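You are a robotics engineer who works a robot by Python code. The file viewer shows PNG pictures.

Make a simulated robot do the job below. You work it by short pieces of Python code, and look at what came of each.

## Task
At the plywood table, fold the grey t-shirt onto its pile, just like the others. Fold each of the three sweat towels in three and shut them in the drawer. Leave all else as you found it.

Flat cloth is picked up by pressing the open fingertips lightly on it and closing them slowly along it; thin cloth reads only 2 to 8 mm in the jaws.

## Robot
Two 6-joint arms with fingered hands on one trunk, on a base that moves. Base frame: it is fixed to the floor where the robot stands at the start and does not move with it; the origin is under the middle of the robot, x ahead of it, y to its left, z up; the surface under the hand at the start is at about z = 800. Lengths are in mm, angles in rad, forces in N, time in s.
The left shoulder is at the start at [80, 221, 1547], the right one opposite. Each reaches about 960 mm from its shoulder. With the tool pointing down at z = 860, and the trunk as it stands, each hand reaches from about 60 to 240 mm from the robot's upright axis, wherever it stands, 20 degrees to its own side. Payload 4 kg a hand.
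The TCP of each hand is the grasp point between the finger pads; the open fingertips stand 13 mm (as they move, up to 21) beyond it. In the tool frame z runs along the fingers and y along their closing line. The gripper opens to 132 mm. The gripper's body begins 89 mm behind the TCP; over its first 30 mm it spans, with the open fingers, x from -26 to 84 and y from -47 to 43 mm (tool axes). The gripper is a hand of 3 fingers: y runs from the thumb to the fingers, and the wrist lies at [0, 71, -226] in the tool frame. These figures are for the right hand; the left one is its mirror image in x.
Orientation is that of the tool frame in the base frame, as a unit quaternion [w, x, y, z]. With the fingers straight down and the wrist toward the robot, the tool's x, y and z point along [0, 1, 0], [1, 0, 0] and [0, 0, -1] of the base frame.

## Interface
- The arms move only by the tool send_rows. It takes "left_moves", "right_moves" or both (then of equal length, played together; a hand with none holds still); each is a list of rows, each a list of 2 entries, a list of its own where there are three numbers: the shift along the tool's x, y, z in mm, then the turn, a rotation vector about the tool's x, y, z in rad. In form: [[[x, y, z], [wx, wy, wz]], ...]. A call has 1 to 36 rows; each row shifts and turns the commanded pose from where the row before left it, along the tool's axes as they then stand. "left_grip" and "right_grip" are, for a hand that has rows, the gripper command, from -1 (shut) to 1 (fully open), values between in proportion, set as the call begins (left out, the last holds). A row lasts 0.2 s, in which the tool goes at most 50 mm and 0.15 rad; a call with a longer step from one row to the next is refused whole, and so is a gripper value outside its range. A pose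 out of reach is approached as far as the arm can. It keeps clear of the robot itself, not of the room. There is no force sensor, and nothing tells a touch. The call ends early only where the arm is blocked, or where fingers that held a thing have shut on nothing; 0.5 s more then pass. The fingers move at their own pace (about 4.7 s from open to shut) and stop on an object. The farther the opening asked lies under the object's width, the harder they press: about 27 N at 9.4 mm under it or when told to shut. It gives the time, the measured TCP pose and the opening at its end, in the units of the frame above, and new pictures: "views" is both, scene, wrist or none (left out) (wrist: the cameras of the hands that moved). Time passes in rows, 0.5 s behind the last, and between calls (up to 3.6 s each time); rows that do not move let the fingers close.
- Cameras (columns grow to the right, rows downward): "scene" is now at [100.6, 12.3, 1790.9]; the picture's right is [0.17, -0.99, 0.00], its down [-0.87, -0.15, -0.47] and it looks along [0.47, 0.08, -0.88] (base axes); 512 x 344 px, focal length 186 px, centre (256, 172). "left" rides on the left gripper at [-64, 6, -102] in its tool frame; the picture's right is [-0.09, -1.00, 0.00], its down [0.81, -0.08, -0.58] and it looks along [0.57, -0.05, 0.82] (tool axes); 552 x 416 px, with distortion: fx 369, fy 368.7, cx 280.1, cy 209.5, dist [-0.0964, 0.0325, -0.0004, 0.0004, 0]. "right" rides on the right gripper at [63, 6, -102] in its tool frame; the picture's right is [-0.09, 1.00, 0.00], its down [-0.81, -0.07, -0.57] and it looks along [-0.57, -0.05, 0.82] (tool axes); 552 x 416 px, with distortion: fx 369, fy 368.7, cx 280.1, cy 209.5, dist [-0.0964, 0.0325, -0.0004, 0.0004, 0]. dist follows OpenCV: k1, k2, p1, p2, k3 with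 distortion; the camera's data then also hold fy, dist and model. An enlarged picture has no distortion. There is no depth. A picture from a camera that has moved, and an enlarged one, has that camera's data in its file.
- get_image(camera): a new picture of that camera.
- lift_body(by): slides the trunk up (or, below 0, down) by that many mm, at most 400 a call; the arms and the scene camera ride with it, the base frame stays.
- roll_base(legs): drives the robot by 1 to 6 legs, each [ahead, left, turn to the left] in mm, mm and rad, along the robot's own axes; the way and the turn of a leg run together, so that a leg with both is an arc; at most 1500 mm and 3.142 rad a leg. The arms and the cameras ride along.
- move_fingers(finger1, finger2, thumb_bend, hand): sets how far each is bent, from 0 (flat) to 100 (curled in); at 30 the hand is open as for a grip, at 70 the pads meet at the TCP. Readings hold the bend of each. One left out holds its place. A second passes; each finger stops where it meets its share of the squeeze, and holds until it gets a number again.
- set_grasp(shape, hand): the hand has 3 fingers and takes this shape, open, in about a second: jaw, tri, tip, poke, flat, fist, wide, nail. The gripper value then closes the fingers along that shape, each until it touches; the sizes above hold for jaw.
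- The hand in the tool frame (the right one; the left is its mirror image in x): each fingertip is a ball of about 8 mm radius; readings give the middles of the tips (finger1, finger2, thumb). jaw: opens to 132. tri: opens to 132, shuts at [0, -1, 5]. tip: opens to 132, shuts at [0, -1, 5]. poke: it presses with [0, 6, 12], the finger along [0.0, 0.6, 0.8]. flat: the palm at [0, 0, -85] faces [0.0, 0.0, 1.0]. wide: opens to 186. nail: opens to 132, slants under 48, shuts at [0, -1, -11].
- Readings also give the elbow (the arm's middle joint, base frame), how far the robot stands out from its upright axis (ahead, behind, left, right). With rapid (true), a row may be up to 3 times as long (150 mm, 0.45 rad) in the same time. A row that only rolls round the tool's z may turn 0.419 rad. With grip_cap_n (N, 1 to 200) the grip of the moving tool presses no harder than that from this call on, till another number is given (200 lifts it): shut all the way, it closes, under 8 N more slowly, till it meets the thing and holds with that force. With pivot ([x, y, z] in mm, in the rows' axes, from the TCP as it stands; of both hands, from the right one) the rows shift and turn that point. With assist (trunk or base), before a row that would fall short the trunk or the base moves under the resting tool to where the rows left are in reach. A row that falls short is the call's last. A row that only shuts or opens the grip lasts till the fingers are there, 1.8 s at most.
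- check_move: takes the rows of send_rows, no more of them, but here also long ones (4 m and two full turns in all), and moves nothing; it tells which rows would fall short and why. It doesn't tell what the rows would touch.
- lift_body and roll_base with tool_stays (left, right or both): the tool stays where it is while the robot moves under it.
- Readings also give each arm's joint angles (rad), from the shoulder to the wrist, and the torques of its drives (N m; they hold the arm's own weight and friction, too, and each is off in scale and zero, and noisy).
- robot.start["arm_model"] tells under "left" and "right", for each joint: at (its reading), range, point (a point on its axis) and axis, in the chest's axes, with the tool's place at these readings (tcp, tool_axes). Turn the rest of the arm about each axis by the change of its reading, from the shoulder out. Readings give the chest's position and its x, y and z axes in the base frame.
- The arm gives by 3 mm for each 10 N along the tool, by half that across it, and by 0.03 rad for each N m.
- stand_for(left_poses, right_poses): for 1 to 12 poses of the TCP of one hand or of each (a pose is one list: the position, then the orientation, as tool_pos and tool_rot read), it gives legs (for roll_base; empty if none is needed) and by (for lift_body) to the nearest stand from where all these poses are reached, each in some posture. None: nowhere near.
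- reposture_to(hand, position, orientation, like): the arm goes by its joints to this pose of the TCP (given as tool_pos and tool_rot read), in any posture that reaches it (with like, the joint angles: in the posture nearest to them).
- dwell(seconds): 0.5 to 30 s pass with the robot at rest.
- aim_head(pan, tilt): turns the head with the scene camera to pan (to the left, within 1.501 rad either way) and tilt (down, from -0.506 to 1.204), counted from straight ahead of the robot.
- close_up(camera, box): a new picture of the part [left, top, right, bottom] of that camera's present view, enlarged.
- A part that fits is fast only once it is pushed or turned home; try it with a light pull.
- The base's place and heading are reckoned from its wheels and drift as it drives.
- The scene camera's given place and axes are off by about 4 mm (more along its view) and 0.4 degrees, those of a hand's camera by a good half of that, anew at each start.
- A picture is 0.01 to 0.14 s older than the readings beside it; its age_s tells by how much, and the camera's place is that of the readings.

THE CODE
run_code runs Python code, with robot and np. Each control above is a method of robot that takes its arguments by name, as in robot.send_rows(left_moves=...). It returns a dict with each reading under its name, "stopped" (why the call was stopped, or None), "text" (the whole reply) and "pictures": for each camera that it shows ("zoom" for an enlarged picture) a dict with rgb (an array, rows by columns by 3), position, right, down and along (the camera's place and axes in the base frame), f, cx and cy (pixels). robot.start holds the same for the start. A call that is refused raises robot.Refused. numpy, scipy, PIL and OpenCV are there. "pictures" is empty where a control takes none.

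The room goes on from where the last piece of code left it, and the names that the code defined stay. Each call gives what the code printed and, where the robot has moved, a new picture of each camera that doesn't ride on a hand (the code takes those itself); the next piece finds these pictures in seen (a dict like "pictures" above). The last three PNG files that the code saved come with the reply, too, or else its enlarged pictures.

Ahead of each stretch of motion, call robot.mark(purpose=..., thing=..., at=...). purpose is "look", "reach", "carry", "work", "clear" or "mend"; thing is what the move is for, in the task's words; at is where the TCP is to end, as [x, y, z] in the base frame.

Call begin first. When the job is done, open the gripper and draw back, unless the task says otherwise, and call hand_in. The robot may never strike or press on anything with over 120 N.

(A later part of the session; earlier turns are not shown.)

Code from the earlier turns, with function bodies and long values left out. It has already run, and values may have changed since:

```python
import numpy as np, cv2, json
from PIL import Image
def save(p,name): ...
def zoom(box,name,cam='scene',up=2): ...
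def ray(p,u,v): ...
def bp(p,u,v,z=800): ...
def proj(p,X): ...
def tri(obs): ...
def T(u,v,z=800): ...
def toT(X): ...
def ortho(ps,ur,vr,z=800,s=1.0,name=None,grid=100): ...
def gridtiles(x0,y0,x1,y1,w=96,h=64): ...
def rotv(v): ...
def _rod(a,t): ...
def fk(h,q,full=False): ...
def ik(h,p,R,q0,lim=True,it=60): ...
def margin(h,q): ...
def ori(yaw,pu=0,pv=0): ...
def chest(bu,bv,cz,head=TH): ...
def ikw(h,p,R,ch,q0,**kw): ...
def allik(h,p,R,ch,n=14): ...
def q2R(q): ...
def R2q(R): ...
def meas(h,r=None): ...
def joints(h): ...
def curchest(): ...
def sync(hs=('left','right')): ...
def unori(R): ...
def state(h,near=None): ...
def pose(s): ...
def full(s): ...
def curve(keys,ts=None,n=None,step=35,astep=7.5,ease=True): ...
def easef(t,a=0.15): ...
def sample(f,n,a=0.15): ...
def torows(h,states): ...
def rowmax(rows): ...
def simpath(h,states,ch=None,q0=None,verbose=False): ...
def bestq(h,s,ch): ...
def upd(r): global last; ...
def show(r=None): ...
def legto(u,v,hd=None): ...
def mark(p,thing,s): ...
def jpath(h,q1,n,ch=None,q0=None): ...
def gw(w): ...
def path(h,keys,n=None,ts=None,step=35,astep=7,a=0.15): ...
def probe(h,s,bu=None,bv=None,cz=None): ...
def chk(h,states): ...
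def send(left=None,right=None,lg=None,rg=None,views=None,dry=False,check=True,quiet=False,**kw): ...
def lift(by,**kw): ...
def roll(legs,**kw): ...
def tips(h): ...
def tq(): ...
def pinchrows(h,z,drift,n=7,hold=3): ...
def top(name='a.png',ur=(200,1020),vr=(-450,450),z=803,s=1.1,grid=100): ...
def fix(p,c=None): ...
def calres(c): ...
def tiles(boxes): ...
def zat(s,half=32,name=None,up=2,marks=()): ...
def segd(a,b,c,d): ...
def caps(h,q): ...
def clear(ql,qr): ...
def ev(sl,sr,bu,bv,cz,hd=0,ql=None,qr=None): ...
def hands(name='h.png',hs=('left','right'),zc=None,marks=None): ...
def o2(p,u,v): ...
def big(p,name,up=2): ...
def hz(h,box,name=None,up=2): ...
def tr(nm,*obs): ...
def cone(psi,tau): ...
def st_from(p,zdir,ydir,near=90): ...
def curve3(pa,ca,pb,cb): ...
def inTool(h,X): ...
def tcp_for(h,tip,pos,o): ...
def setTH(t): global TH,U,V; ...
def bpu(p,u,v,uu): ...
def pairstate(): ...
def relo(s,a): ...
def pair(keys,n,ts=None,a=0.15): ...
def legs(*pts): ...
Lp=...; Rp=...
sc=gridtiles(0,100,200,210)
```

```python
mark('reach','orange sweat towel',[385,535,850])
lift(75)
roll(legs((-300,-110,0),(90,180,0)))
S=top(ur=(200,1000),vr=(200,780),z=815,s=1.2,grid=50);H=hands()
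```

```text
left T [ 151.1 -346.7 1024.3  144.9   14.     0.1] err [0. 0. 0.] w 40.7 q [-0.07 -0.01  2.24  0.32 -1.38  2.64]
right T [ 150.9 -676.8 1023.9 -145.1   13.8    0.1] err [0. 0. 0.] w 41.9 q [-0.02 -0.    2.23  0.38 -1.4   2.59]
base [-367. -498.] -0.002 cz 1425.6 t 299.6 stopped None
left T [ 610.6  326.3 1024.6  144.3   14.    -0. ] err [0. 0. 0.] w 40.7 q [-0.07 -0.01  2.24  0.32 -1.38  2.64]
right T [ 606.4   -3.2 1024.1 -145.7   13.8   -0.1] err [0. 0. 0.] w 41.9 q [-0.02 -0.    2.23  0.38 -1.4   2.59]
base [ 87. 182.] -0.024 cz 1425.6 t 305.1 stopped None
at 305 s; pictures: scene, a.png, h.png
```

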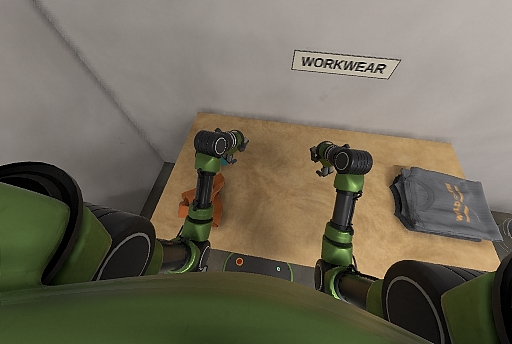

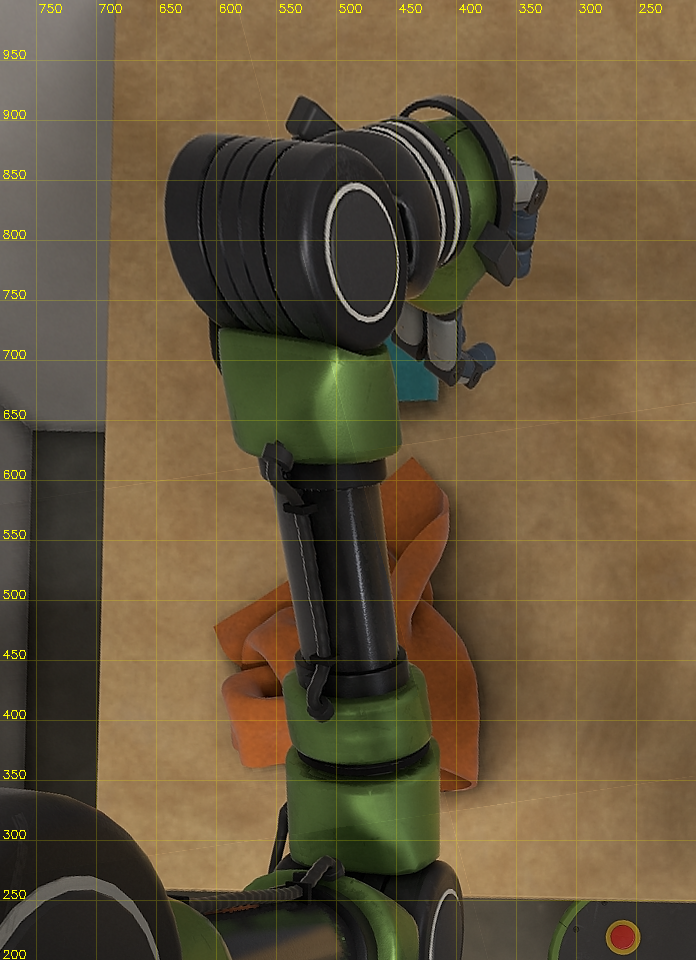

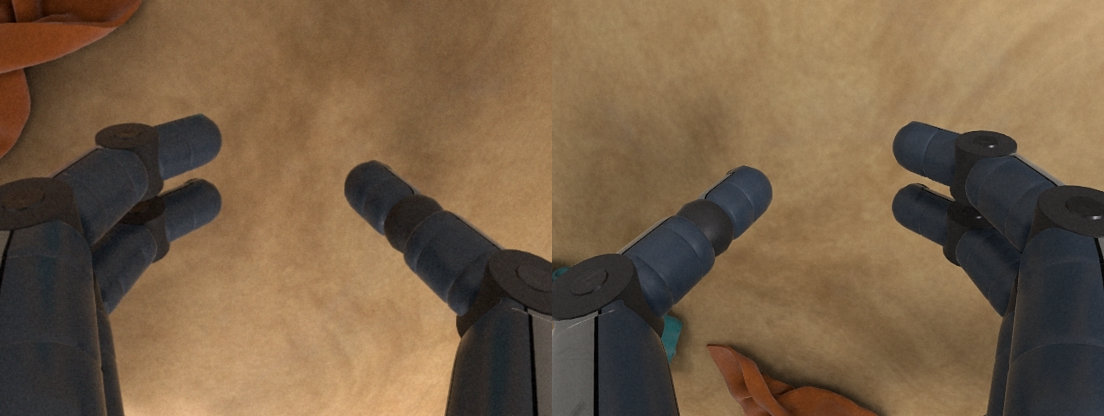

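```python
Lp=path('left',[[520,480,1000,130,4,-8],[405,545,935,115,0,-18]],n=18);Rp=path('right',[[620,250,985,-120,6,0],[595,425,905,-104,0,0]],n=18)
send(Lp,Rp,dry=True);send(Lp,Rp,lg=40,rg=44)
H=hands();zs=zat([480,480,820],32,'a.png')
```

```text
left 18 rows max [23.07  0.05] {'q': array([ 0.97, -0.06,  1.99,  1.1 , -2.01,  1.72]), 'margin': array([0.9 , 1.09, 0.32, 1.76, 0.  , 0.38]), 'err': np.float64(0.3306), 'elbow': 1049, 'dq': np.float64(0.08)}
right 18 rows max [30.1   0.06] {'q': array([-0.78,  0.57,  1.11,  0.4 , -1.1 ,  2.5 ]), 'margin': array([1.08, 1.16, 0.35, 2.47, 0.59, 0.36]), 'err': np.float64(0.0), 'elbow': 1051, 'dq': np.float64(0.11)}
left hand would fall short: row 13, 14, 15, 16, 17 (row 13: joint 5 at its end (1 is at the shoulder); short by 11.0 mm and 0.017 rad; the last pose is in reach with the trunk moved by 150.0 mm; with assist the robot looks for a place from which the rows are in reach)
left hand would fall short: row 13, 14, 15, 16, 17 (row 13: joint 5 at its end (1 is at the shoulder); short by 11.0 mm and 0.017 rad; the last pose is in reach with the trunk moved by 150.0 mm; with assist the robot looks for a place from which the rows are in reach)
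Traceback (most recent call last):
  File "code106", line 3, in <module>
    send(Lp,Rp,dry=True);send(Lp,Rp,lg=40,rg=44)
                         ~~~~^^^^^^^^^^^^^^^^^^^
  File "code15", line 14, in send
    if bad and not dry: raise RuntimeError('would fall short')
                        ^^^^^^^^^^^^^^^^^^^^^^^^^^^^^^^^^^^^^^
RuntimeError: would fall short
at 305 s; pictures: scene
```

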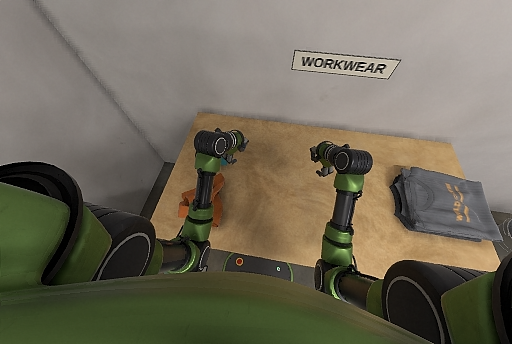

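```python
for z_ in (840,915):
  for yaw in (110,125,140,155):
    o=[]
    for lean,pu0 in ((0,0),(15,0),(25,0),(15,15),(25,15)):
        pu=-lean*np.cos(np.radians(yaw))+pu0;pv=-lean*np.sin(np.radians(yaw))
        q,e=ikw('left',*pose(full([398,505,z_,yaw,pu,pv])),curchest(),joints('left'));o.append('x' if e>2e-3 else f"{margin('left',q).min():.2f}")
    print(z_,yaw,o)
```

```text
840 110 ['0.10', 'x', 'x', 'x', 'x']
840 125 ['0.27', '0.14', '0.05', '0.14', '0.02']
840 140 ['0.45', '0.34', '0.24', '0.31', '0.17']
840 155 ['0.45', '0.50', '0.48', '0.51', '0.35']
915 110 ['x', 'x', 'x', 'x', 'x']
915 125 ['0.10', '0.02', 'x', '0.04', 'x']
915 140 ['0.28', '0.22', '0.15', '0.22', '0.12']
915 155 ['0.24', '0.28', '0.35', '0.35', '0.31']
at 305 s; pictures: none, as the robot has not moved
```

```python
Lp=path('left',[[500,480,990,140,8,-5],[385,520,920,138,11,-10]],n=18);Rp=path('right',[[620,250,985,-120,6,0],[595,425,905,-104,0,0]],n=18)
send(Lp,Rp,lg=40,rg=44)
H=hands();zs=zat([480,480,820],32,'a.png')
```

```text
left T [383.9 519.6 920.3 138.1  11.2 -10. ] err [-1.1 -0.4  0.3] w 40.7 q [ 1.07 -0.38  2.23  1.01 -1.9   1.68]
right T [ 594.   424.1  905.2 -104.    -0.    -0.2] err [-1.  -0.9  0.2] w 45.2 q [-0.79  0.56  1.14  0.39 -1.11  2.51]
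base [ 87. 182.] -0.024 cz 1425.6 t 309.9 stopped None
at 310 s; pictures: scene, h.png, a.png
```

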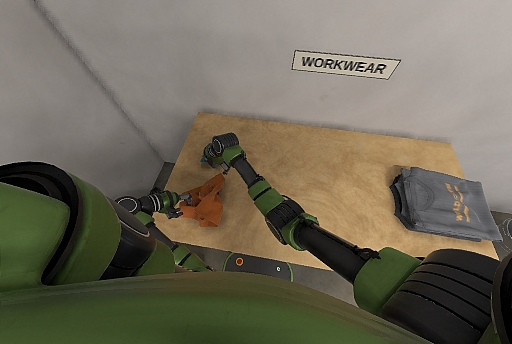

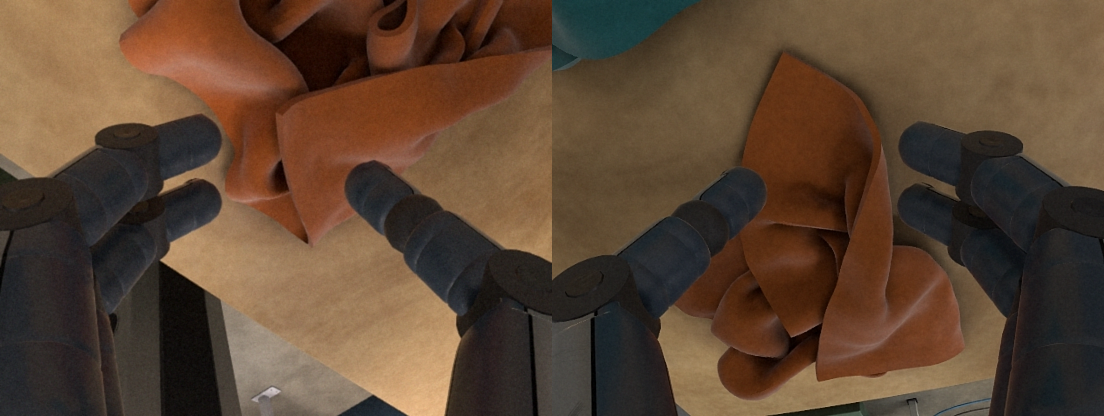

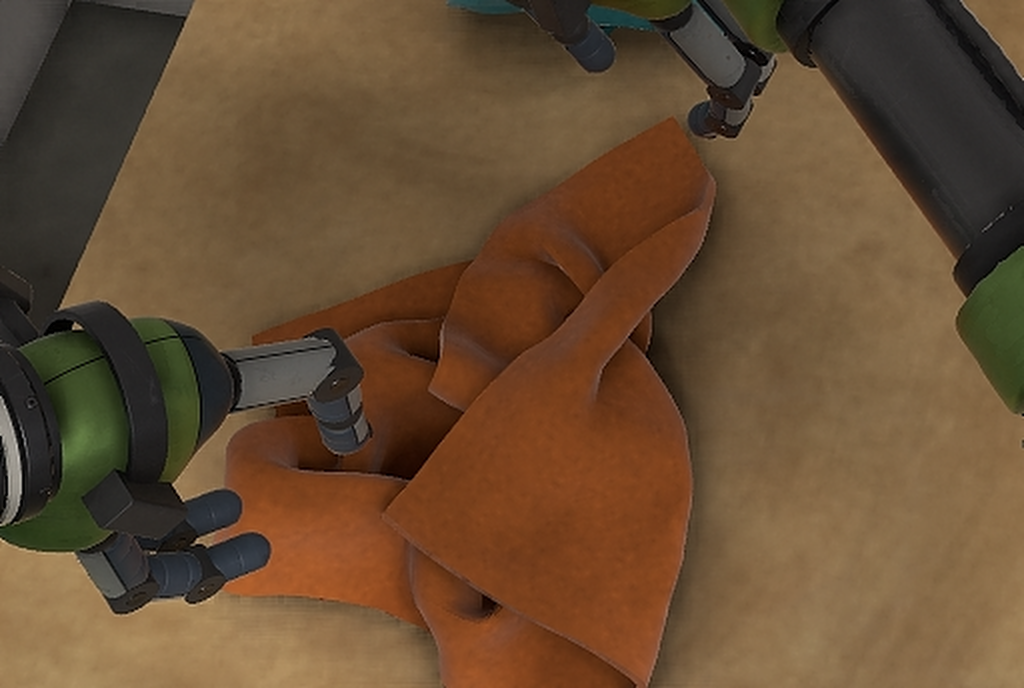

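```python
H=hands('h.png',zc=None)
P=tr('P',o2(zs,383,516),(H['left'],277,113),(H['right'],265,380))
Q=tr('Q',o2(zs,672,118),(H['right'],231,52))
S=top('a.png',ur=(250,1000),vr=(200,720),z=810,s=1.4,grid=50)
zs2=zat([500,480,810],half=32,name='z.png')
print(state('left'),state('right'))
```

```text
P [395.5 505.2 848.6] [-1.8 -0.9] [-0.   2.2] [ 0.8 -1.6]
Q [623.1 439.7 805.4] [-0.5 -0. ] [ 0.9 -0.6]
[385. 520. 920. 138.  11. -10.] [ 595.  425.  905. -104.    0.    0.]
at 310 s; pictures: h.png, a.png, z.png
```

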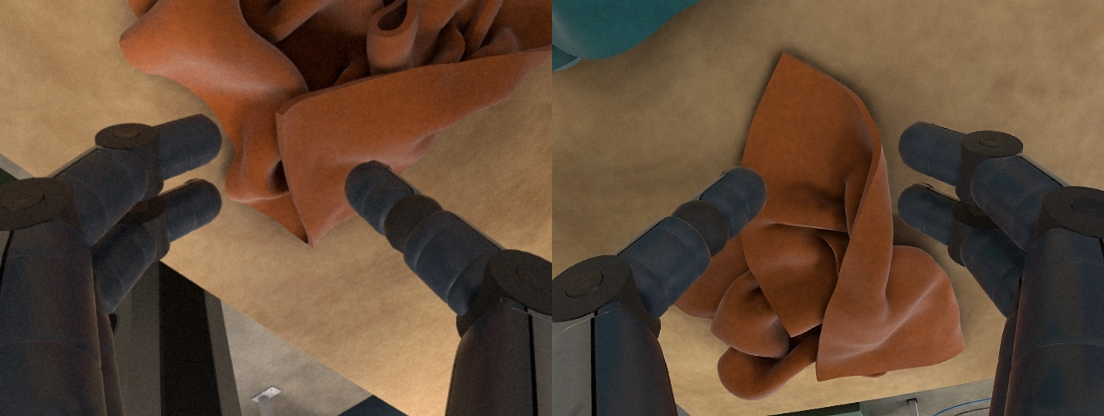

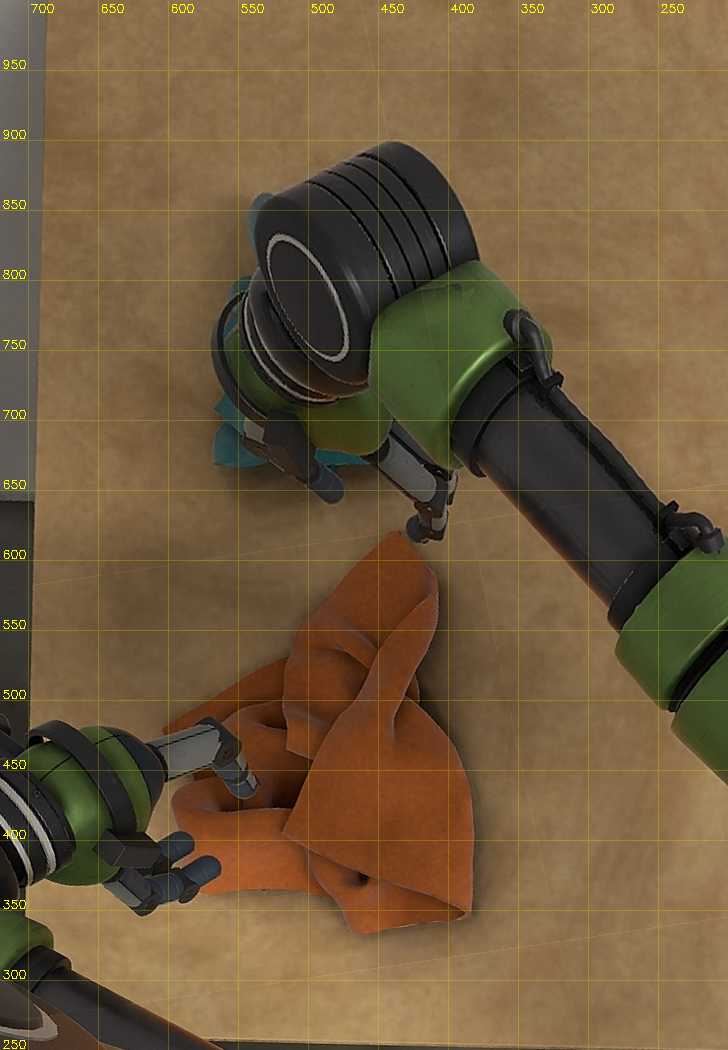

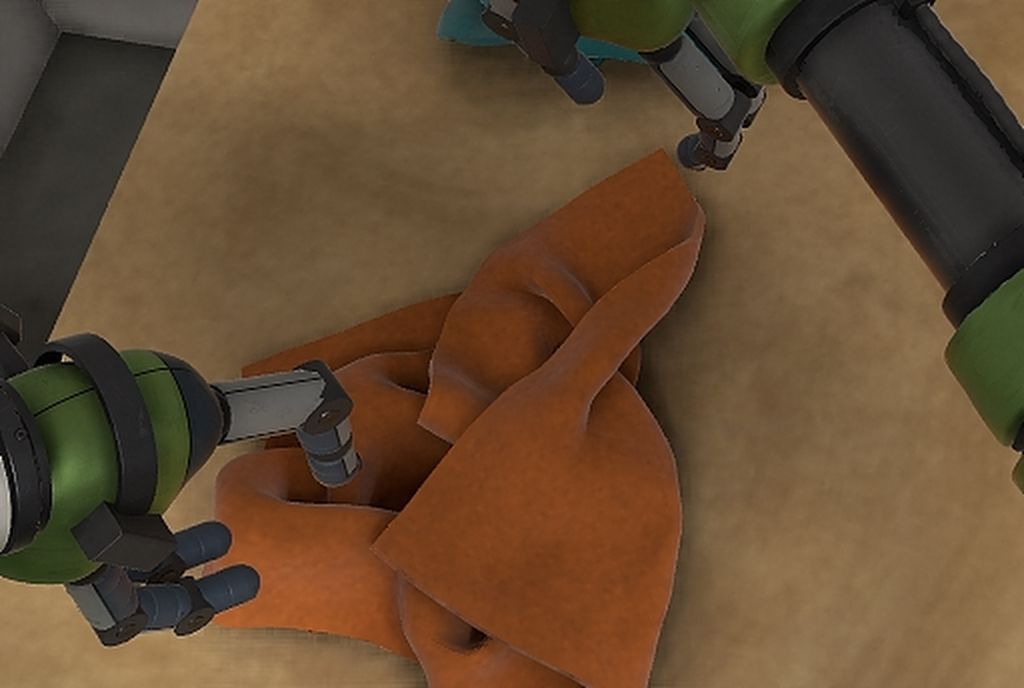

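```python
zl=hz('left',[180,30,400,260],'zl.png',up=2)
zr=hz('right',[190,270,420,416],'zr.png',up=2)
print(zl['rgb'].shape,zr['rgb'].shape)
print(tips('left'),tips('right'))
print(toT(H['left']['position']),toT(H['right']['position']))
```

```text
(417, 552, 3) (417, 552, 3)
[[372.95 545.71 908.79]
 [357.73 527.93 908.71]
 [406.04 499.65 924.25]] [[598.35 391.98 900.32]
 [575.14 398.1  900.12]
 [601.59 454.78 900.97]]
[ 402.49  588.56 1018.3 ] [ 654.02  403.21 1007.8 ]
at 310 s; pictures: zl.png, zr.png
```

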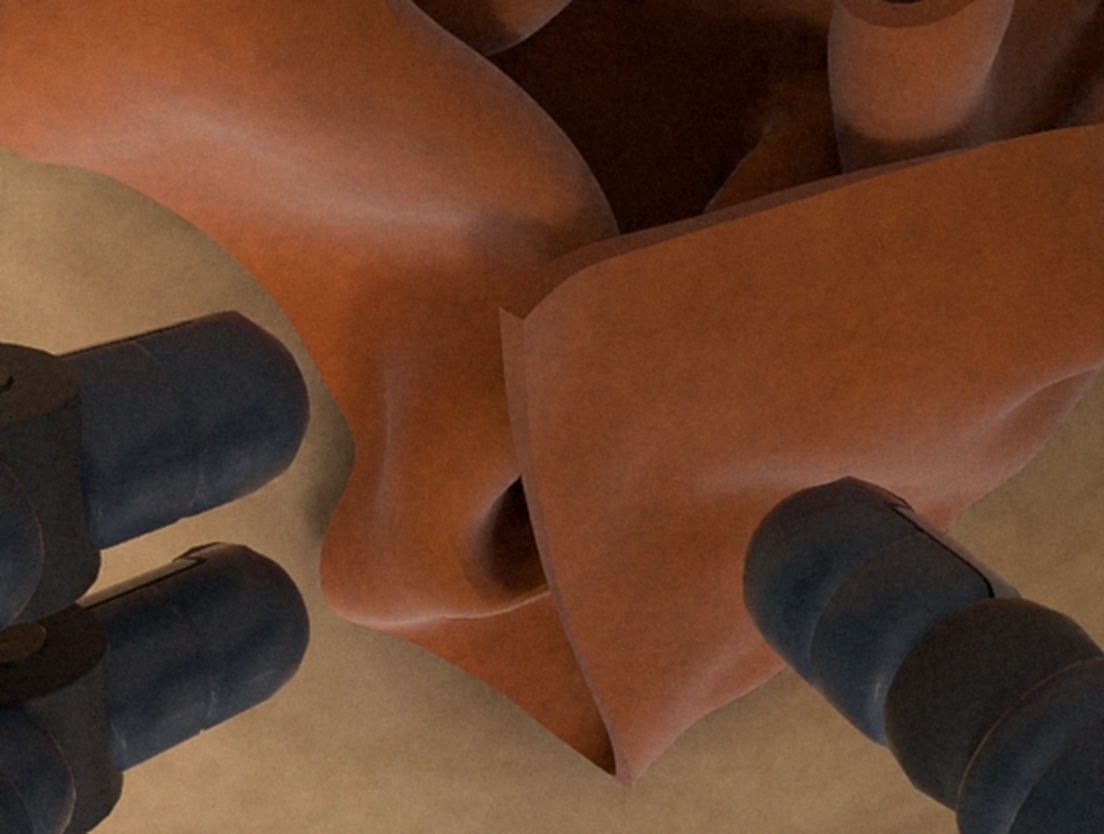

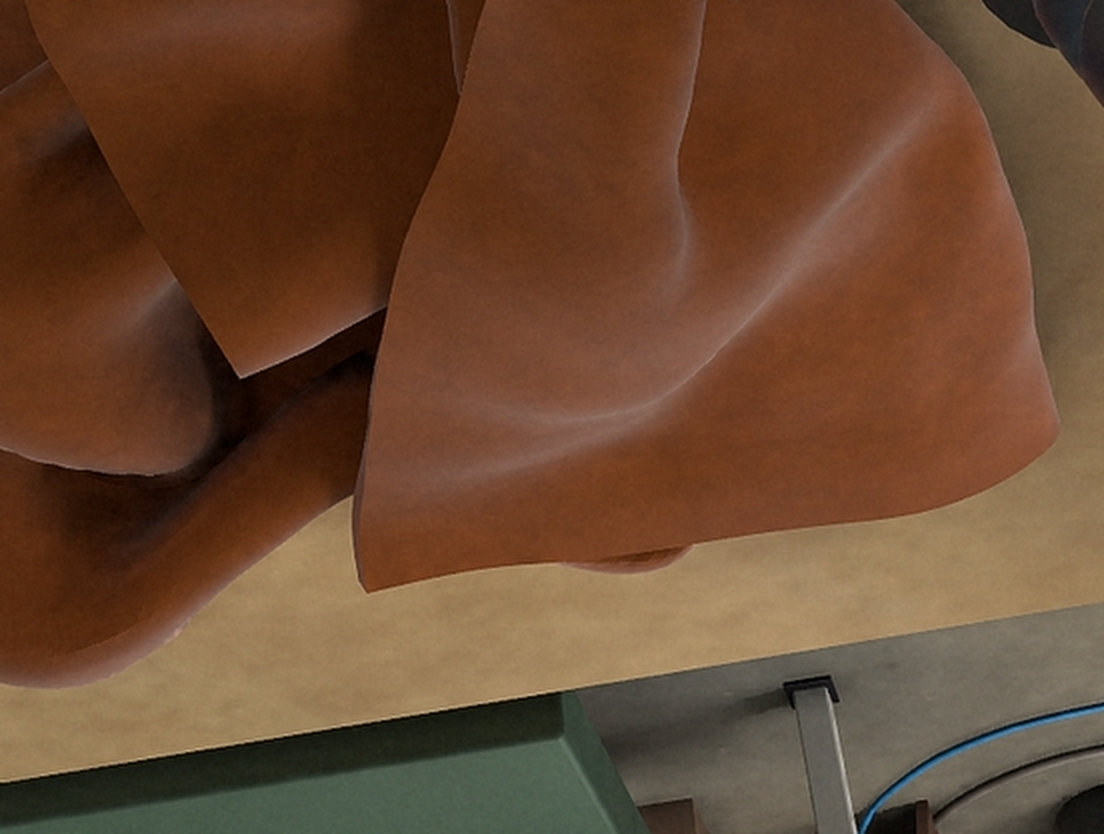

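```python
def curve3(pa,A,pb,B,n=60,nm=''):
    B=np.array(B,float);t=np.r_[0,np.cumsum(np.linalg.norm(np.diff(B,axis=0),axis=1))];tt=np.linspace(0,t[-1],n)
    BB=np.c_[np.interp(tt,t,B[:,0]),np.interp(tt,t,B[:,1])]
    for a in A:
        best=None
        for b in BB:
            X,e=tri([o2(pa,*a),o2(pb,*b)]);er=sum(np.linalg.norm(x) for x in e)
            if best is None or er<best[0]:best=(er,toT(X),b)
        print(nm,a,best[1].round(1),round(best[0],1),best[2].round())
curve3(zl,[(524,318),(555,288),(590,265),(700,228),(850,178),(1000,142)],zr,[(367,592),(362,540),(365,480),(372,390),(390,300),(408,230),(440,160),(462,90),(485,0)],nm='e1')
curve3(zl,[(525,400),(535,480),(552,560),(570,620),(622,778)],zr,[(367,592),(430,578),(500,565),(690,542),(920,512),(1000,480),(1058,432)],nm='e2')
curve3(zl,[(525,400),(535,480),(552,560),(570,620)],zs2,[(374,545),(440,595),(500,632),(585,686)],nm='e2s')
curve3(zl,[(440,30),(500,70),(570,150),(615,225)],zs2,[(245,490),(280,500),(340,503),(395,512)],nm='ridge')
curve3(zl,[(20,155),(150,200),(230,265),(290,330),(355,450)],zs2,[(215,627),(320,628),(370,638),(415,660),(425,686)],nm='low')
```

```text
e1 (524, 318) [397.7 504.  849.3] 1.5 [365. 571.]
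e1 (555, 288) [403.6 502.4 845.4] 0.7 [362. 530.]
e1 (590, 265) [409.6 499.9 841.9] 0.7 [365. 489.]
e1 (700, 228) [425.4 493.2 841.8] 0.9 [369. 427.]
e1 (850, 178) [447.8 482.  838.9] 0.2 [387. 315.]
e1 (1000, 142) [475.3 460.  823.3] 0.1 [462.  90.]
e2 (525, 400) [390.4 493.3 848.3] 1.9 [439. 576.]
e2 (535, 480) [383.  478.5 844.2] 0.2 [535. 561.]
e2 (552, 560) [376.1 462.5 841.5] 0.9 [632. 549.]
e2 (570, 620) [370.8 448.3 839.4] 0.4 [717. 539.]
e2 (622, 778) [353.6 398.  828.2] 0.1 [1002.  479.]
e2s (525, 400) [389.6 488.4 840. ] 0.2 [408. 571.]
e2s (535, 480) [381.1 467.6 827. ] 0.0 [457. 606.]
e2s (552, 560) [369.3 430.6 796.9] 0.0 [549. 663.]
e2s (570, 620) [364.3 419.8 803. ] 0.1 [567. 674.]
ridge (440, 30) [411.6 539.4 845.5] 0.0 [305. 501.]
ridge (500, 70) [415.2 528.1 837.5] 0.3 [339. 503.]
ridge (570, 150) [417.7 508.9 827.2] 0.2 [390. 511.]
ridge (615, 225) [414.9 501.6 840.2] 4.1 [395. 512.]
low (20, 155) [358.4 558.8 827.8] 1.5 [235. 627.]
low (150, 200) [364.5 539.9 813.1] 1.3 [294. 628.]
low (230, 265) [366.1 524.6 812. ] 0.6 [330. 630.]
low (290, 330) [365.7 510.4 811.8] 0.2 [361. 636.]
low (355, 450) [358.3 484.3 807.8] 0.1 [416. 664.]
at 310 s; pictures: none, as the robot has not moved
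```

```python
zq=hz('right',[160,30,360,180],'zr.png',up=2)
def dirv(y): return np.array([np.cos(np.radians(y)),np.sin(np.radians(y))])
def leanst(p,yaw,lean):  # lean toward the thumb side
    d=dirv(yaw);return st_from(p,[-d[0]*np.sin(np.radians(lean)),-d[1]*np.sin(np.radians(lean)),-np.cos(np.radians(lean))],[d[0],d[1],0],near=yaw)
G=np.array([404,478.]);d=dirv(146)
oL=leanst([0,0,0],146,24)[3:]
fL=np.r_[G+38*d,838]
sL=tcp_for('left','fingers',fL,oL);print(sL)
E=np.array([608.6,426.2]);dq=dirv(-52)
oR=leanst([0,0,0],-52,4)[3:]
sR=np.r_[E-20*dq,835,oR];print(sR)
L=path('left',[sL+[0,0,12,0,0,0]],n=8);R=path('right',[sR],n=8)
send(L,R,dry=True)
```

```text
[391.51 485.94 853.37 146.    19.9  -13.42]
[596.29 441.96 835.   -52.    -2.46   3.15]
left 8 rows max [9.52 0.03] {'q': array([ 1.1 , -0.49,  2.07,  1.11, -1.67,  1.53]), 'margin': array([0.77, 0.66, 0.35, 1.75, 0.13, 1.31]), 'err': np.float64(0.0002), 'elbow': 1000000000, 'dq': np.float64(0.04)}
right 8 rows max [10.59  0.13] {'q': array([-0.72,  1.03,  0.03,  0.83, -1.18,  1.24]), 'margin': array([1.09, 1.13, 0.  , 2.02, 0.81, 0.57]), 'err': np.float64(0.0854), 'elbow': 1133, 'dq': np.float64(0.4)}
right hand would fall short: row 7, 8 (row 7: the arm is stretched; short by 7.0 mm and 0.087 rad; the last pose is in reach with the trunk moved by -50.0 mm; with assist the robot looks for a place from which the rows are in reach)
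at 310 s; pictures: scene, zr.png
```

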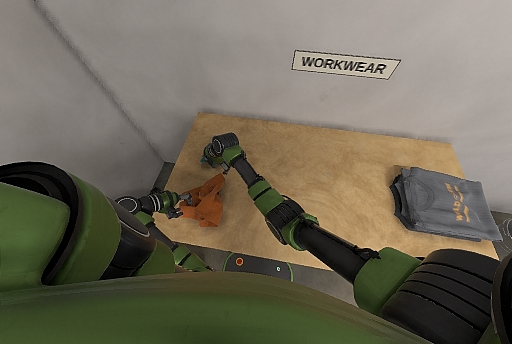

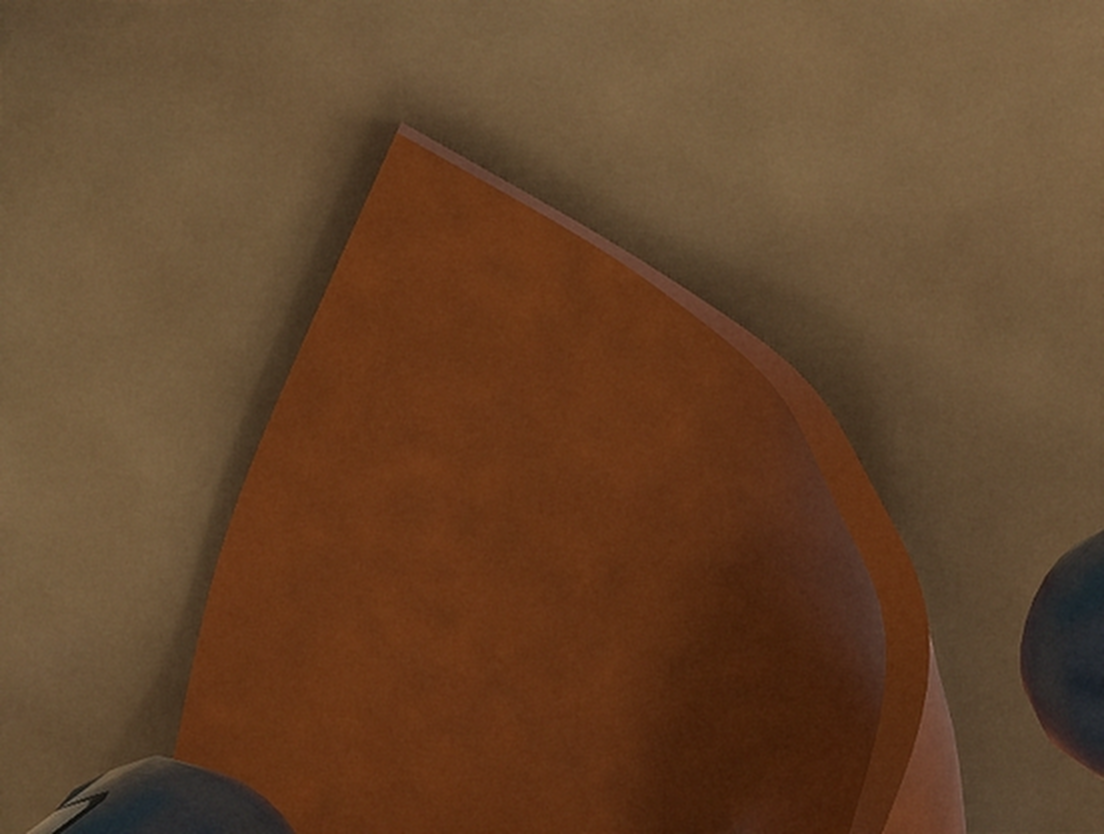

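```python
curve3(zq,[(400,132),(500,192),(600,252),(700,320),(770,385),(830,490),(880,600)],zs2,[(662,150),(680,175),(695,200),(700,220),(695,240),(660,258),(620,285)],nm='eQ')
c0,Rc=curchest()
for dz in (0,-25,-50,-75):
    ch=(c0+[0,0,dz],Rc)
    for yaw in (-50,-60,-70,-80):
      for lat in (0,6,12):
        dq=dirv(yaw);s=leanst(np.r_[E-20*dq,815],yaw,4);s[4:]+=lat*dirv(yaw+90)
        q,e=ikw('right',*pose(s),ch,joints('right'))
        print(dz,yaw,lat,round(e,3),margin('right',q).round(2))
    q,e=ikw('left',*pose(sL),ch,joints('left'));print('  L',round(e,3),margin('left',q).round(2))
    q,e=ikw('left',*pose(state('left')),ch,joints('left'));print('  Lnow',round(e,3),margin('left',q).round(2))
```

```text
eQ (400, 132) [606.6 459.4 699.3] 0.4 [649. 265.]
eQ (500, 192) [615.6 432.3 810.2] 0.2 [669. 160.]
eQ (600, 252) [607.9 425.2 812.9] 1.3 [679. 173.]
eQ (700, 320) [599.  418.  814.3] 0.5 [689. 190.]
eQ (770, 385) [583.8 414.6 792.7] 0.2 [695. 238.]
eQ (830, 490) [575.8 411.3 807.2] 0.2 [694. 241.]
eQ (880, 600) [568.5 409.  821.1] 1.0 [691. 242.]
0 -50 0 0.126 [1.14 1.16 0.   2.05 0.83 1.8 ]
0 -50 6 0.063 [1.14 1.21 0.07 2.   0.88 1.87]
0 -50 12 0.0 [1.14 1.37 0.36 2.   0.86 1.85]
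0 -60 0 0.095 [1.14 1.16 0.   1.99 0.95 1.69]
0 -60 6 0.019 [1.13 1.31 0.27 2.   0.94 1.68]
0 -60 12 0.0 [1.13 1.46 0.54 2.03 0.93 1.65]
0 -70 0 0.059 [1.14 1.36 0.4  2.06 0.93 1.4 ]
0 -70 6 0.0 [1.12 1.37 0.37 2.02 1.03 1.51]
0 -70 12 0.0 [1.11 1.51 0.64 2.07 1.04 1.46]
0 -80 0 0.021 [1.13 1.2  0.05 1.94 1.18 1.46]
0 -80 6 0.0 [1.11 1.44 0.52 2.09 1.11 1.29]
0 -80 12 0.0 [1.09 1.55 0.7  2.15 1.15 1.26]
  L 0.0 [0.77 0.66 0.53 1.75 0.36 1.5 ]
  Lnow 0.0 [0.82 0.78 0.35 1.86 0.12 1.3 ]
-25 -50 0 0.084 [1.14 1.13 0.   2.04 0.8  1.78]
-25 -50 6 0.004 [1.14 1.23 0.18 2.02 0.82 1.81]
-25 -50 12 0.0 [1.14 1.45 0.61 2.04 0.75 1.73]
-25 -60 0 0.046 [1.14 1.13 0.   1.99 0.92 1.68]
-25 -60 6 0.0 [1.13 1.38 0.48 2.05 0.84 1.56]
-25 -60 12 0.0 [1.13 1.51 0.71 2.07 0.85 1.55]
-25 -70 0 0.004 [1.14 1.23 0.18 2.   0.98 1.49]
-25 -70 6 0.0 [1.12 1.45 0.61 2.09 0.93 1.37]
-25 -70 12 0.0 [1.11 1.55 0.78 2.12 0.96 1.37]
-25 -80 0 0.0 [1.13 1.37 0.47 2.08 1.01 1.23]
-25 -80 6 0.0 [1.11 1.5  0.69 2.15 1.02 1.19]
-25 -80 12 0.0 [1.09 1.58 0.83 2.2  1.07 1.18]
  L 0.0 [0.77 0.66 0.45 1.74 0.32 1.43]
  Lnow 0.0 [0.82 0.8  0.28 1.84 0.08 1.23]
-50 -50 0 0.038 [1.14 1.15 0.1  2.05 0.74 1.72]
-50 -50 6 0.0 [1.14 1.37 0.53 2.07 0.67 1.64]
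-50 -50 12 0.0 [1.14 1.49 0.75 2.07 0.68 1.65]
-50 -60 0 0.0 [1.14 1.25 0.3  2.05 0.79 1.53]
-50 -60 6 0.0 [1.14 1.44 0.66 2.08 0.75 1.47]
-50 -60 12 0.0 [1.13 1.54 0.83 2.1  0.78 1.48]
-50 -70 0 0.0 [1.14 1.36 0.53 2.08 0.84 1.31]
-50 -70 6 0.0 [1.12 1.49 0.75 2.12 0.85 1.29]
-50 -70 12 0.0 [1.11 1.58 0.9  2.15 0.9  1.31]
-50 -80 0 0.0 [1.13 1.43 0.65 2.13 0.92 1.13]
-50 -80 6 0.0 [1.11 1.52 0.82 2.19 0.95 1.11]
-50 -80 12 0.0 [1.09 1.6  0.94 2.24 1.   1.12]
  L 0.0 [0.77 0.65 0.38 1.74 0.29 1.37]
  Lnow 0.0 [0.82 0.82 0.22 1.81 0.04 1.16]
-75 -50 0 0.0 [1.14 1.23 0.34 2.08 0.63 1.61]
-75 -50 6 0.0 [1.14 1.41 0.68 2.08 0.59 1.56]
-75 -50 12 0.0 [1.14 1.51 0.86 2.08 0.61 1.58]
-75 -60 0 0.0 [1.14 1.34 0.55 2.08 0.67 1.41]
-75 -60 6 0.0 [1.14 1.46 0.78 2.1  0.68 1.4 ]
-75 -60 12 0.0 [1.13 1.55 0.93 2.12 0.72 1.42]
-75 -70 0 0.0 [1.14 1.4  0.68 2.11 0.76 1.23]
-75 -70 6 0.0 [1.12 1.51 0.86 2.14 0.78 1.23]
-75 -70 12 0.0 [1.11 1.59 0.99 2.18 0.83 1.25]
-75 -80 0 0.0 [1.13 1.46 0.78 2.16 0.85 1.06]
-75 -80 6 0.0 [1.11 1.54 0.92 2.21 0.88 1.05]
-75 -80 12 0.0 [1.09 1.61 1.03 2.27 0.94 1.06]
  L 0.0 [0.77 0.66 0.31 1.73 0.26 1.3 ]
  Lnow 0.005 [0.82 0.85 0.17 1.77 0.   1.08]
at 310 s; pictures: none, as the robot has not moved
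```

```python
dq=dirv(-62);E=np.array([608.,426.])
sR=leanst(np.r_[E-15*dq,836],-62,6);sR[4:]+=8*dirv(28)
sRl=sR.copy();sRl[2]=816
print(sR,ikw('right',*pose(sRl),curchest(),joints('right')))
L=path('left',[sL+[0,0,12,0,0,0]],n=7);R=path('right',[sR],n=7)
send(L,R,dry=True)
mark('reach','orange sweat towel',sL)
send(L,R,rg=36)
H=hands('h.png');print(tips('left'),tips('right'))
```

```text
[600.96 439.24 836.   -62.     4.25   9.05] (array([-0.72,  0.78,  0.42,  0.89, -1.07,  1.34]), np.float64(6.92094451805904e-05))
left 7 rows max [10.88  0.04] {'q': array([ 1.1 , -0.49,  2.07,  1.11, -1.67,  1.53]), 'margin': array([0.77, 0.66, 0.36, 1.75, 0.14, 1.32]), 'err': np.float64(0.0), 'elbow': 1000000000, 'dq': np.float64(0.04)}
right 7 rows max [11.88  0.13] {'q': array([-0.72,  0.71,  0.62,  0.84, -1.16,  1.44]), 'margin': array([1.09, 1.45, 0.58, 2.02, 0.85, 0.58]), 'err': np.float64(0.0002), 'elbow': 1131, 'dq': np.float64(0.18)}
every row is in reach
left T [390.  485.7 866.  145.9  20.  -13.6] err [-1.5 -0.3  0.6] w 40.7 q [ 1.12 -0.5   2.08  1.12 -1.69  1.52]
right T [599.4 438.5 836.8 -61.9   4.2   9.1] err [-1.6 -0.8  0.8] w 35.4 q [-0.72  0.68  0.69  0.83 -1.18  1.48]
base [ 87. 182.] -0.024 cz 1425.6 t 312.0 stopped None
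[[377.35 508.81 850.52]
 [364.69 489.13 850.57]
 [413.76 469.49 874.67]] [[621.87 422.68 831.16]
 [602.06 410.85 827.68]
 [587.01 462.82 835.73]]
at 312 s; pictures: scene, h.png
```

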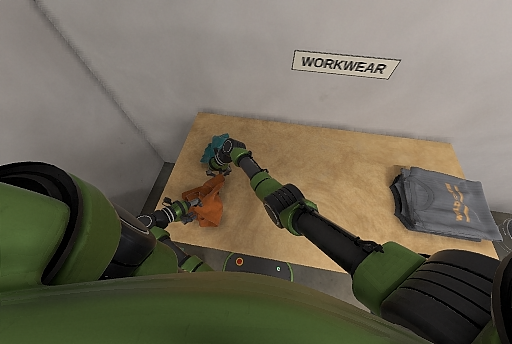

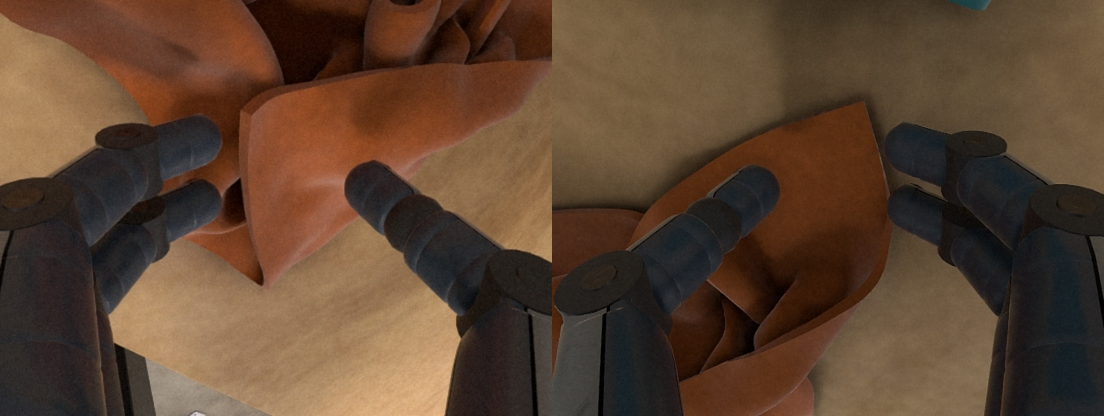

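```python
zl2=hz('left',[160,40,400,270],'zl.png',up=2)
tr('P',(H['left'],251,113),o2(zl,524,318),o2(zr,367,592))
tr('Q',(H['right'],312,101),o2(zq,401,128))
a=state('left');a[2]-=13.5;a[:2]-=3*dirv(146)
b=state('right');b[2]-=19;b[:2]+=2*dirv(-62)
send(path('left',[a],n=4),path('right',[b],n=4))
H=hands('h.png');print(tips('left'),tips('right'))
zs=zat([490,470,820],half=32,name='z.png')
```

```text
P [397.3 505.  851.7] [1.3 2.8] [-1.2  0.9] [-2.9 -1.8]
Q [623.5 439.3 807.8] [ 0.2 -0.3] [0.1 0.6]
left T [393.1 484.2 852.7 145.9  20.  -13.5] err [-0.9 -0.   0.8] w 40.7 q [ 1.1  -0.5   2.04  1.11 -1.66  1.5 ]
right T [601.5 436.4 818.8 -61.9   4.3   9. ] err [-0.4 -1.1  1.8] w 35.4 q [-0.72  0.72  0.55  0.86 -1.12  1.4 ]
base [ 87. 182.] -0.024 cz 1425.7 t 313.4 stopped None
[[380.45 507.37 837.27]
 [367.79 487.68 837.3 ]
 [416.89 468.01 861.32]] [[623.99 420.54 813.2 ]
 [604.17 408.71 809.73]
 [589.13 460.69 817.68]]
at 313 s; pictures: scene, zl.png, h.png, z.png
```

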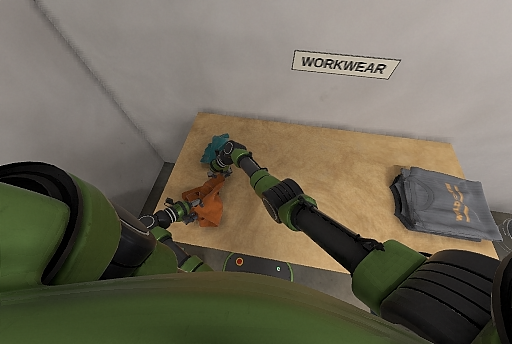

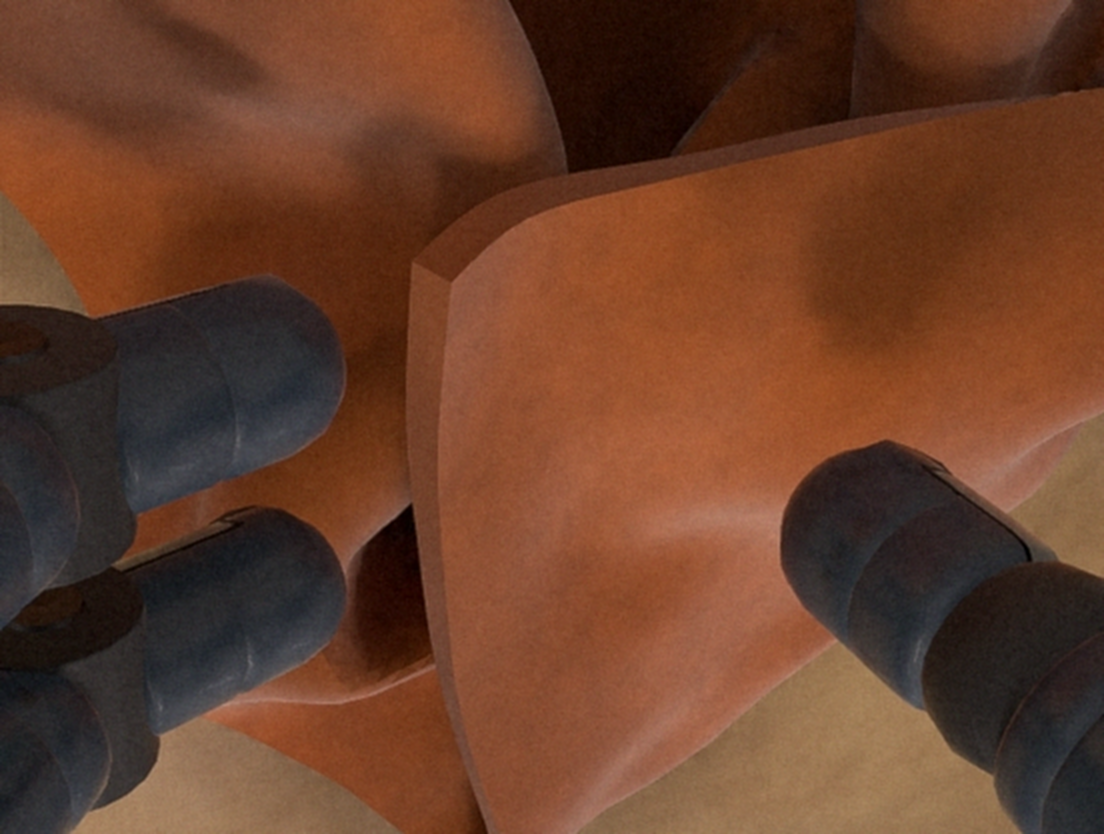

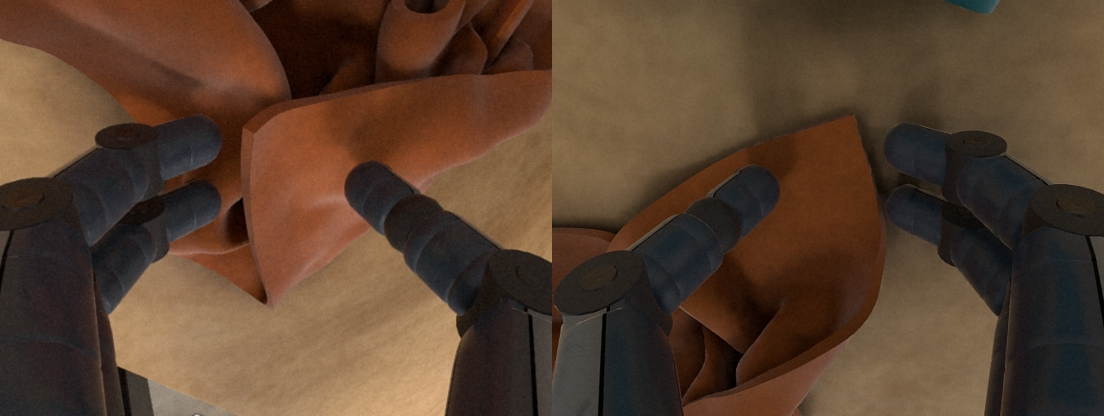

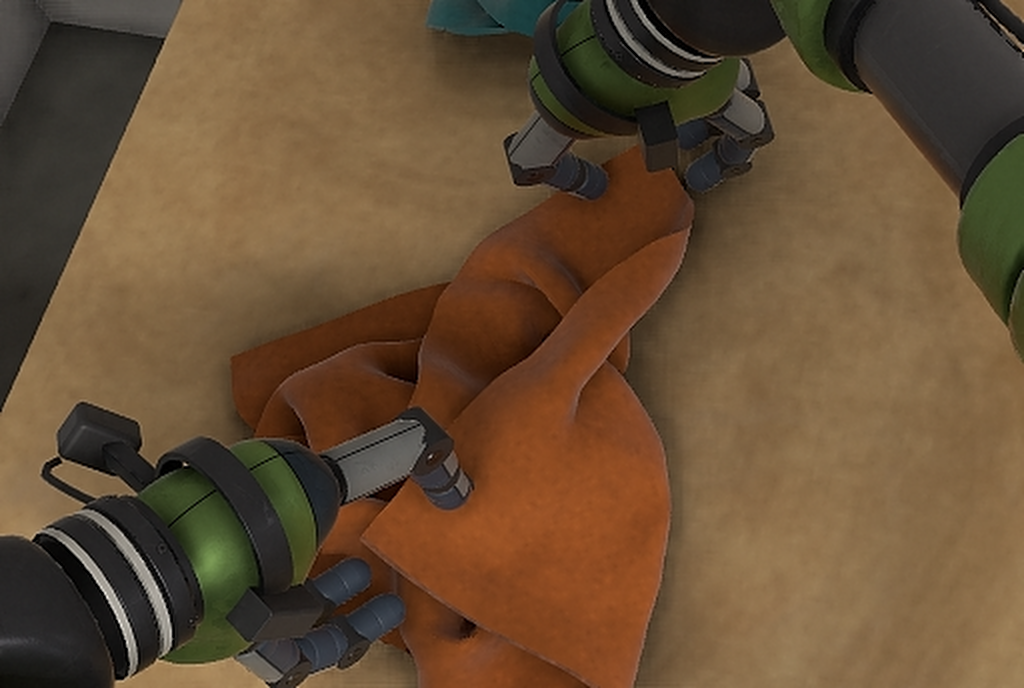

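```python
a=state('left');dl=dirv(146)
Lr=[]
for t,zz in zip([4,8,10,11,11,11,11,11,11,11],[-.5,-1,-.5,0.5,1.5,2.5,3,3,3,3]):
    k=a.copy();k[:2]-=t*dl;k[2]+=zz;Lr.append(k)
b=state('right');dq=dirv(-62)
b2=leanst(b[:3],-62,1.5);b2[4:]+=8*dirv(28);b2[2]-=2.3
Rr=[]
for i in range(10):
    t=min(1,(i+1)/2);k=b+(b2-b)*t;k[:2]-=dq*6*min(1,(i+1)/6);Rr.append(k)
mark('reach','orange sweat towel',Lr[-1])
send(Lr,Rr,lg=0,rg=0)
H=hands('h.png');zs=zat([490,470,820],half=32,name='z.png')
```

```text
left T [399.6 478.7 852.6 145.9  20.  -13.5] err [-3.5  0.6 -2.3] w 0.0 q [ 1.06 -0.5   2.04  1.12 -1.62  1.51]
right T [598.6 442.4 817.  -62.1   6.3   5.1] err [-0.5 -0.3  2.3] w 0.0 q [-0.76  0.75  0.53  0.78 -1.08  1.46]
base [ 87. 182.] -0.024 cz 1425.6 t 316.1 stopped None
at 317 s; pictures: scene, h.png, z.png
```

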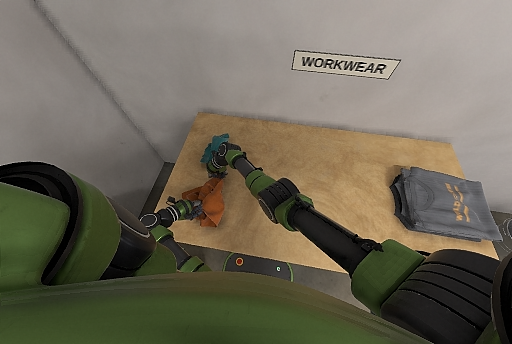

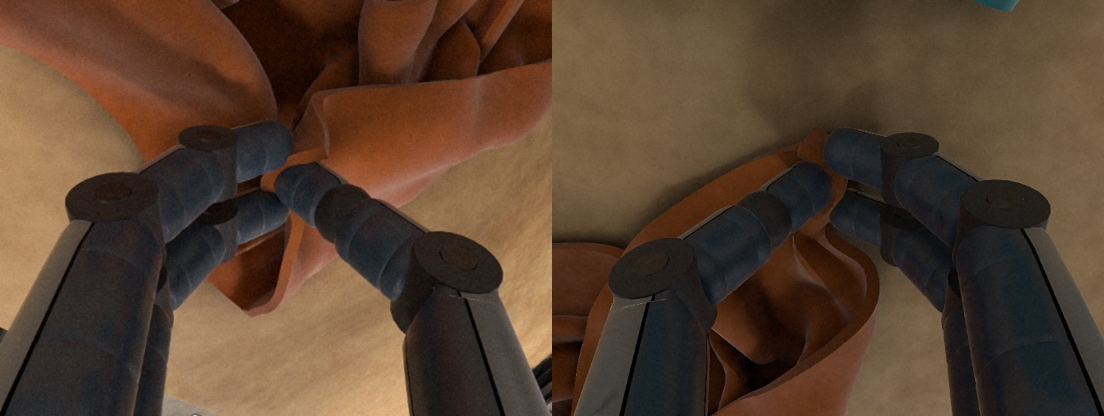

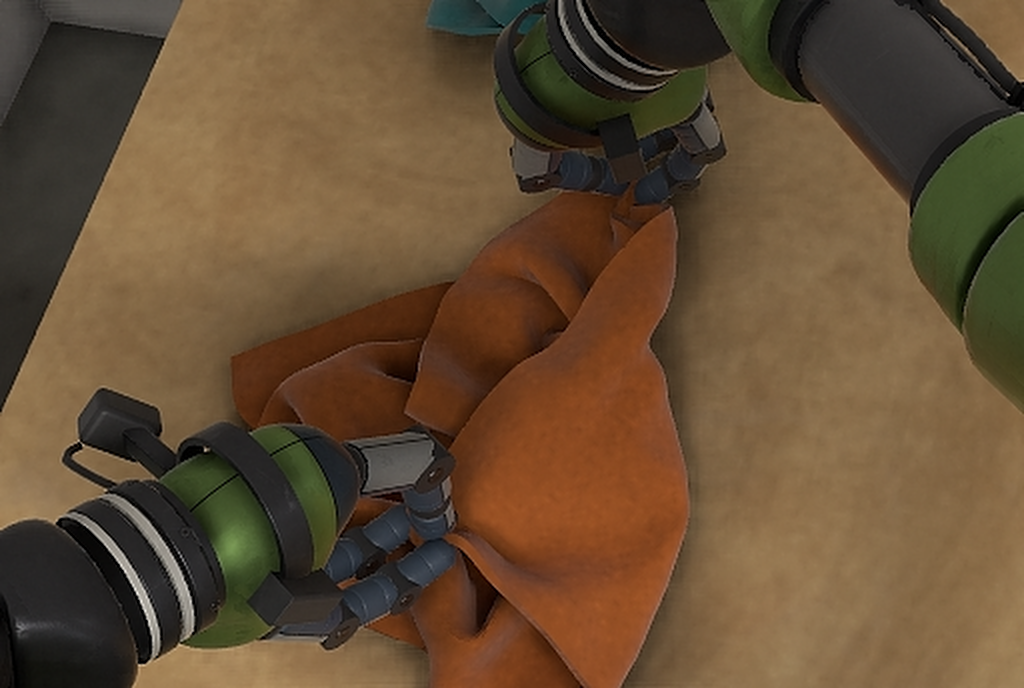

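```python
a=hz('left',[210,70,370,260]);b=hz('right',[200,90,360,280])
Image.fromarray(np.hstack([a['rgb'],b['rgb']])).resize((1600,600),Image.LANCZOS).save('h.png')
print(pairstate())
print(tq())
```

```text
(array([501.1 , 460.44, 834.78]), np.float64(79.77810243296872), np.float64(199.12261329857225))
   tq [0.72, -2.38, 1.26, 8.49, 1.14, 0.06, -0.41] [0.11, 16.84, 0.16, 5.83, 0.41, 0.15, -0.24] 
   tipz [844.52 846.62 850.31] [814.09 809.04 813.96] [71.0, 71.0, 70.0] [71.0, 71.0, 70.0]
None
at 320 s; pictures: h.png
```

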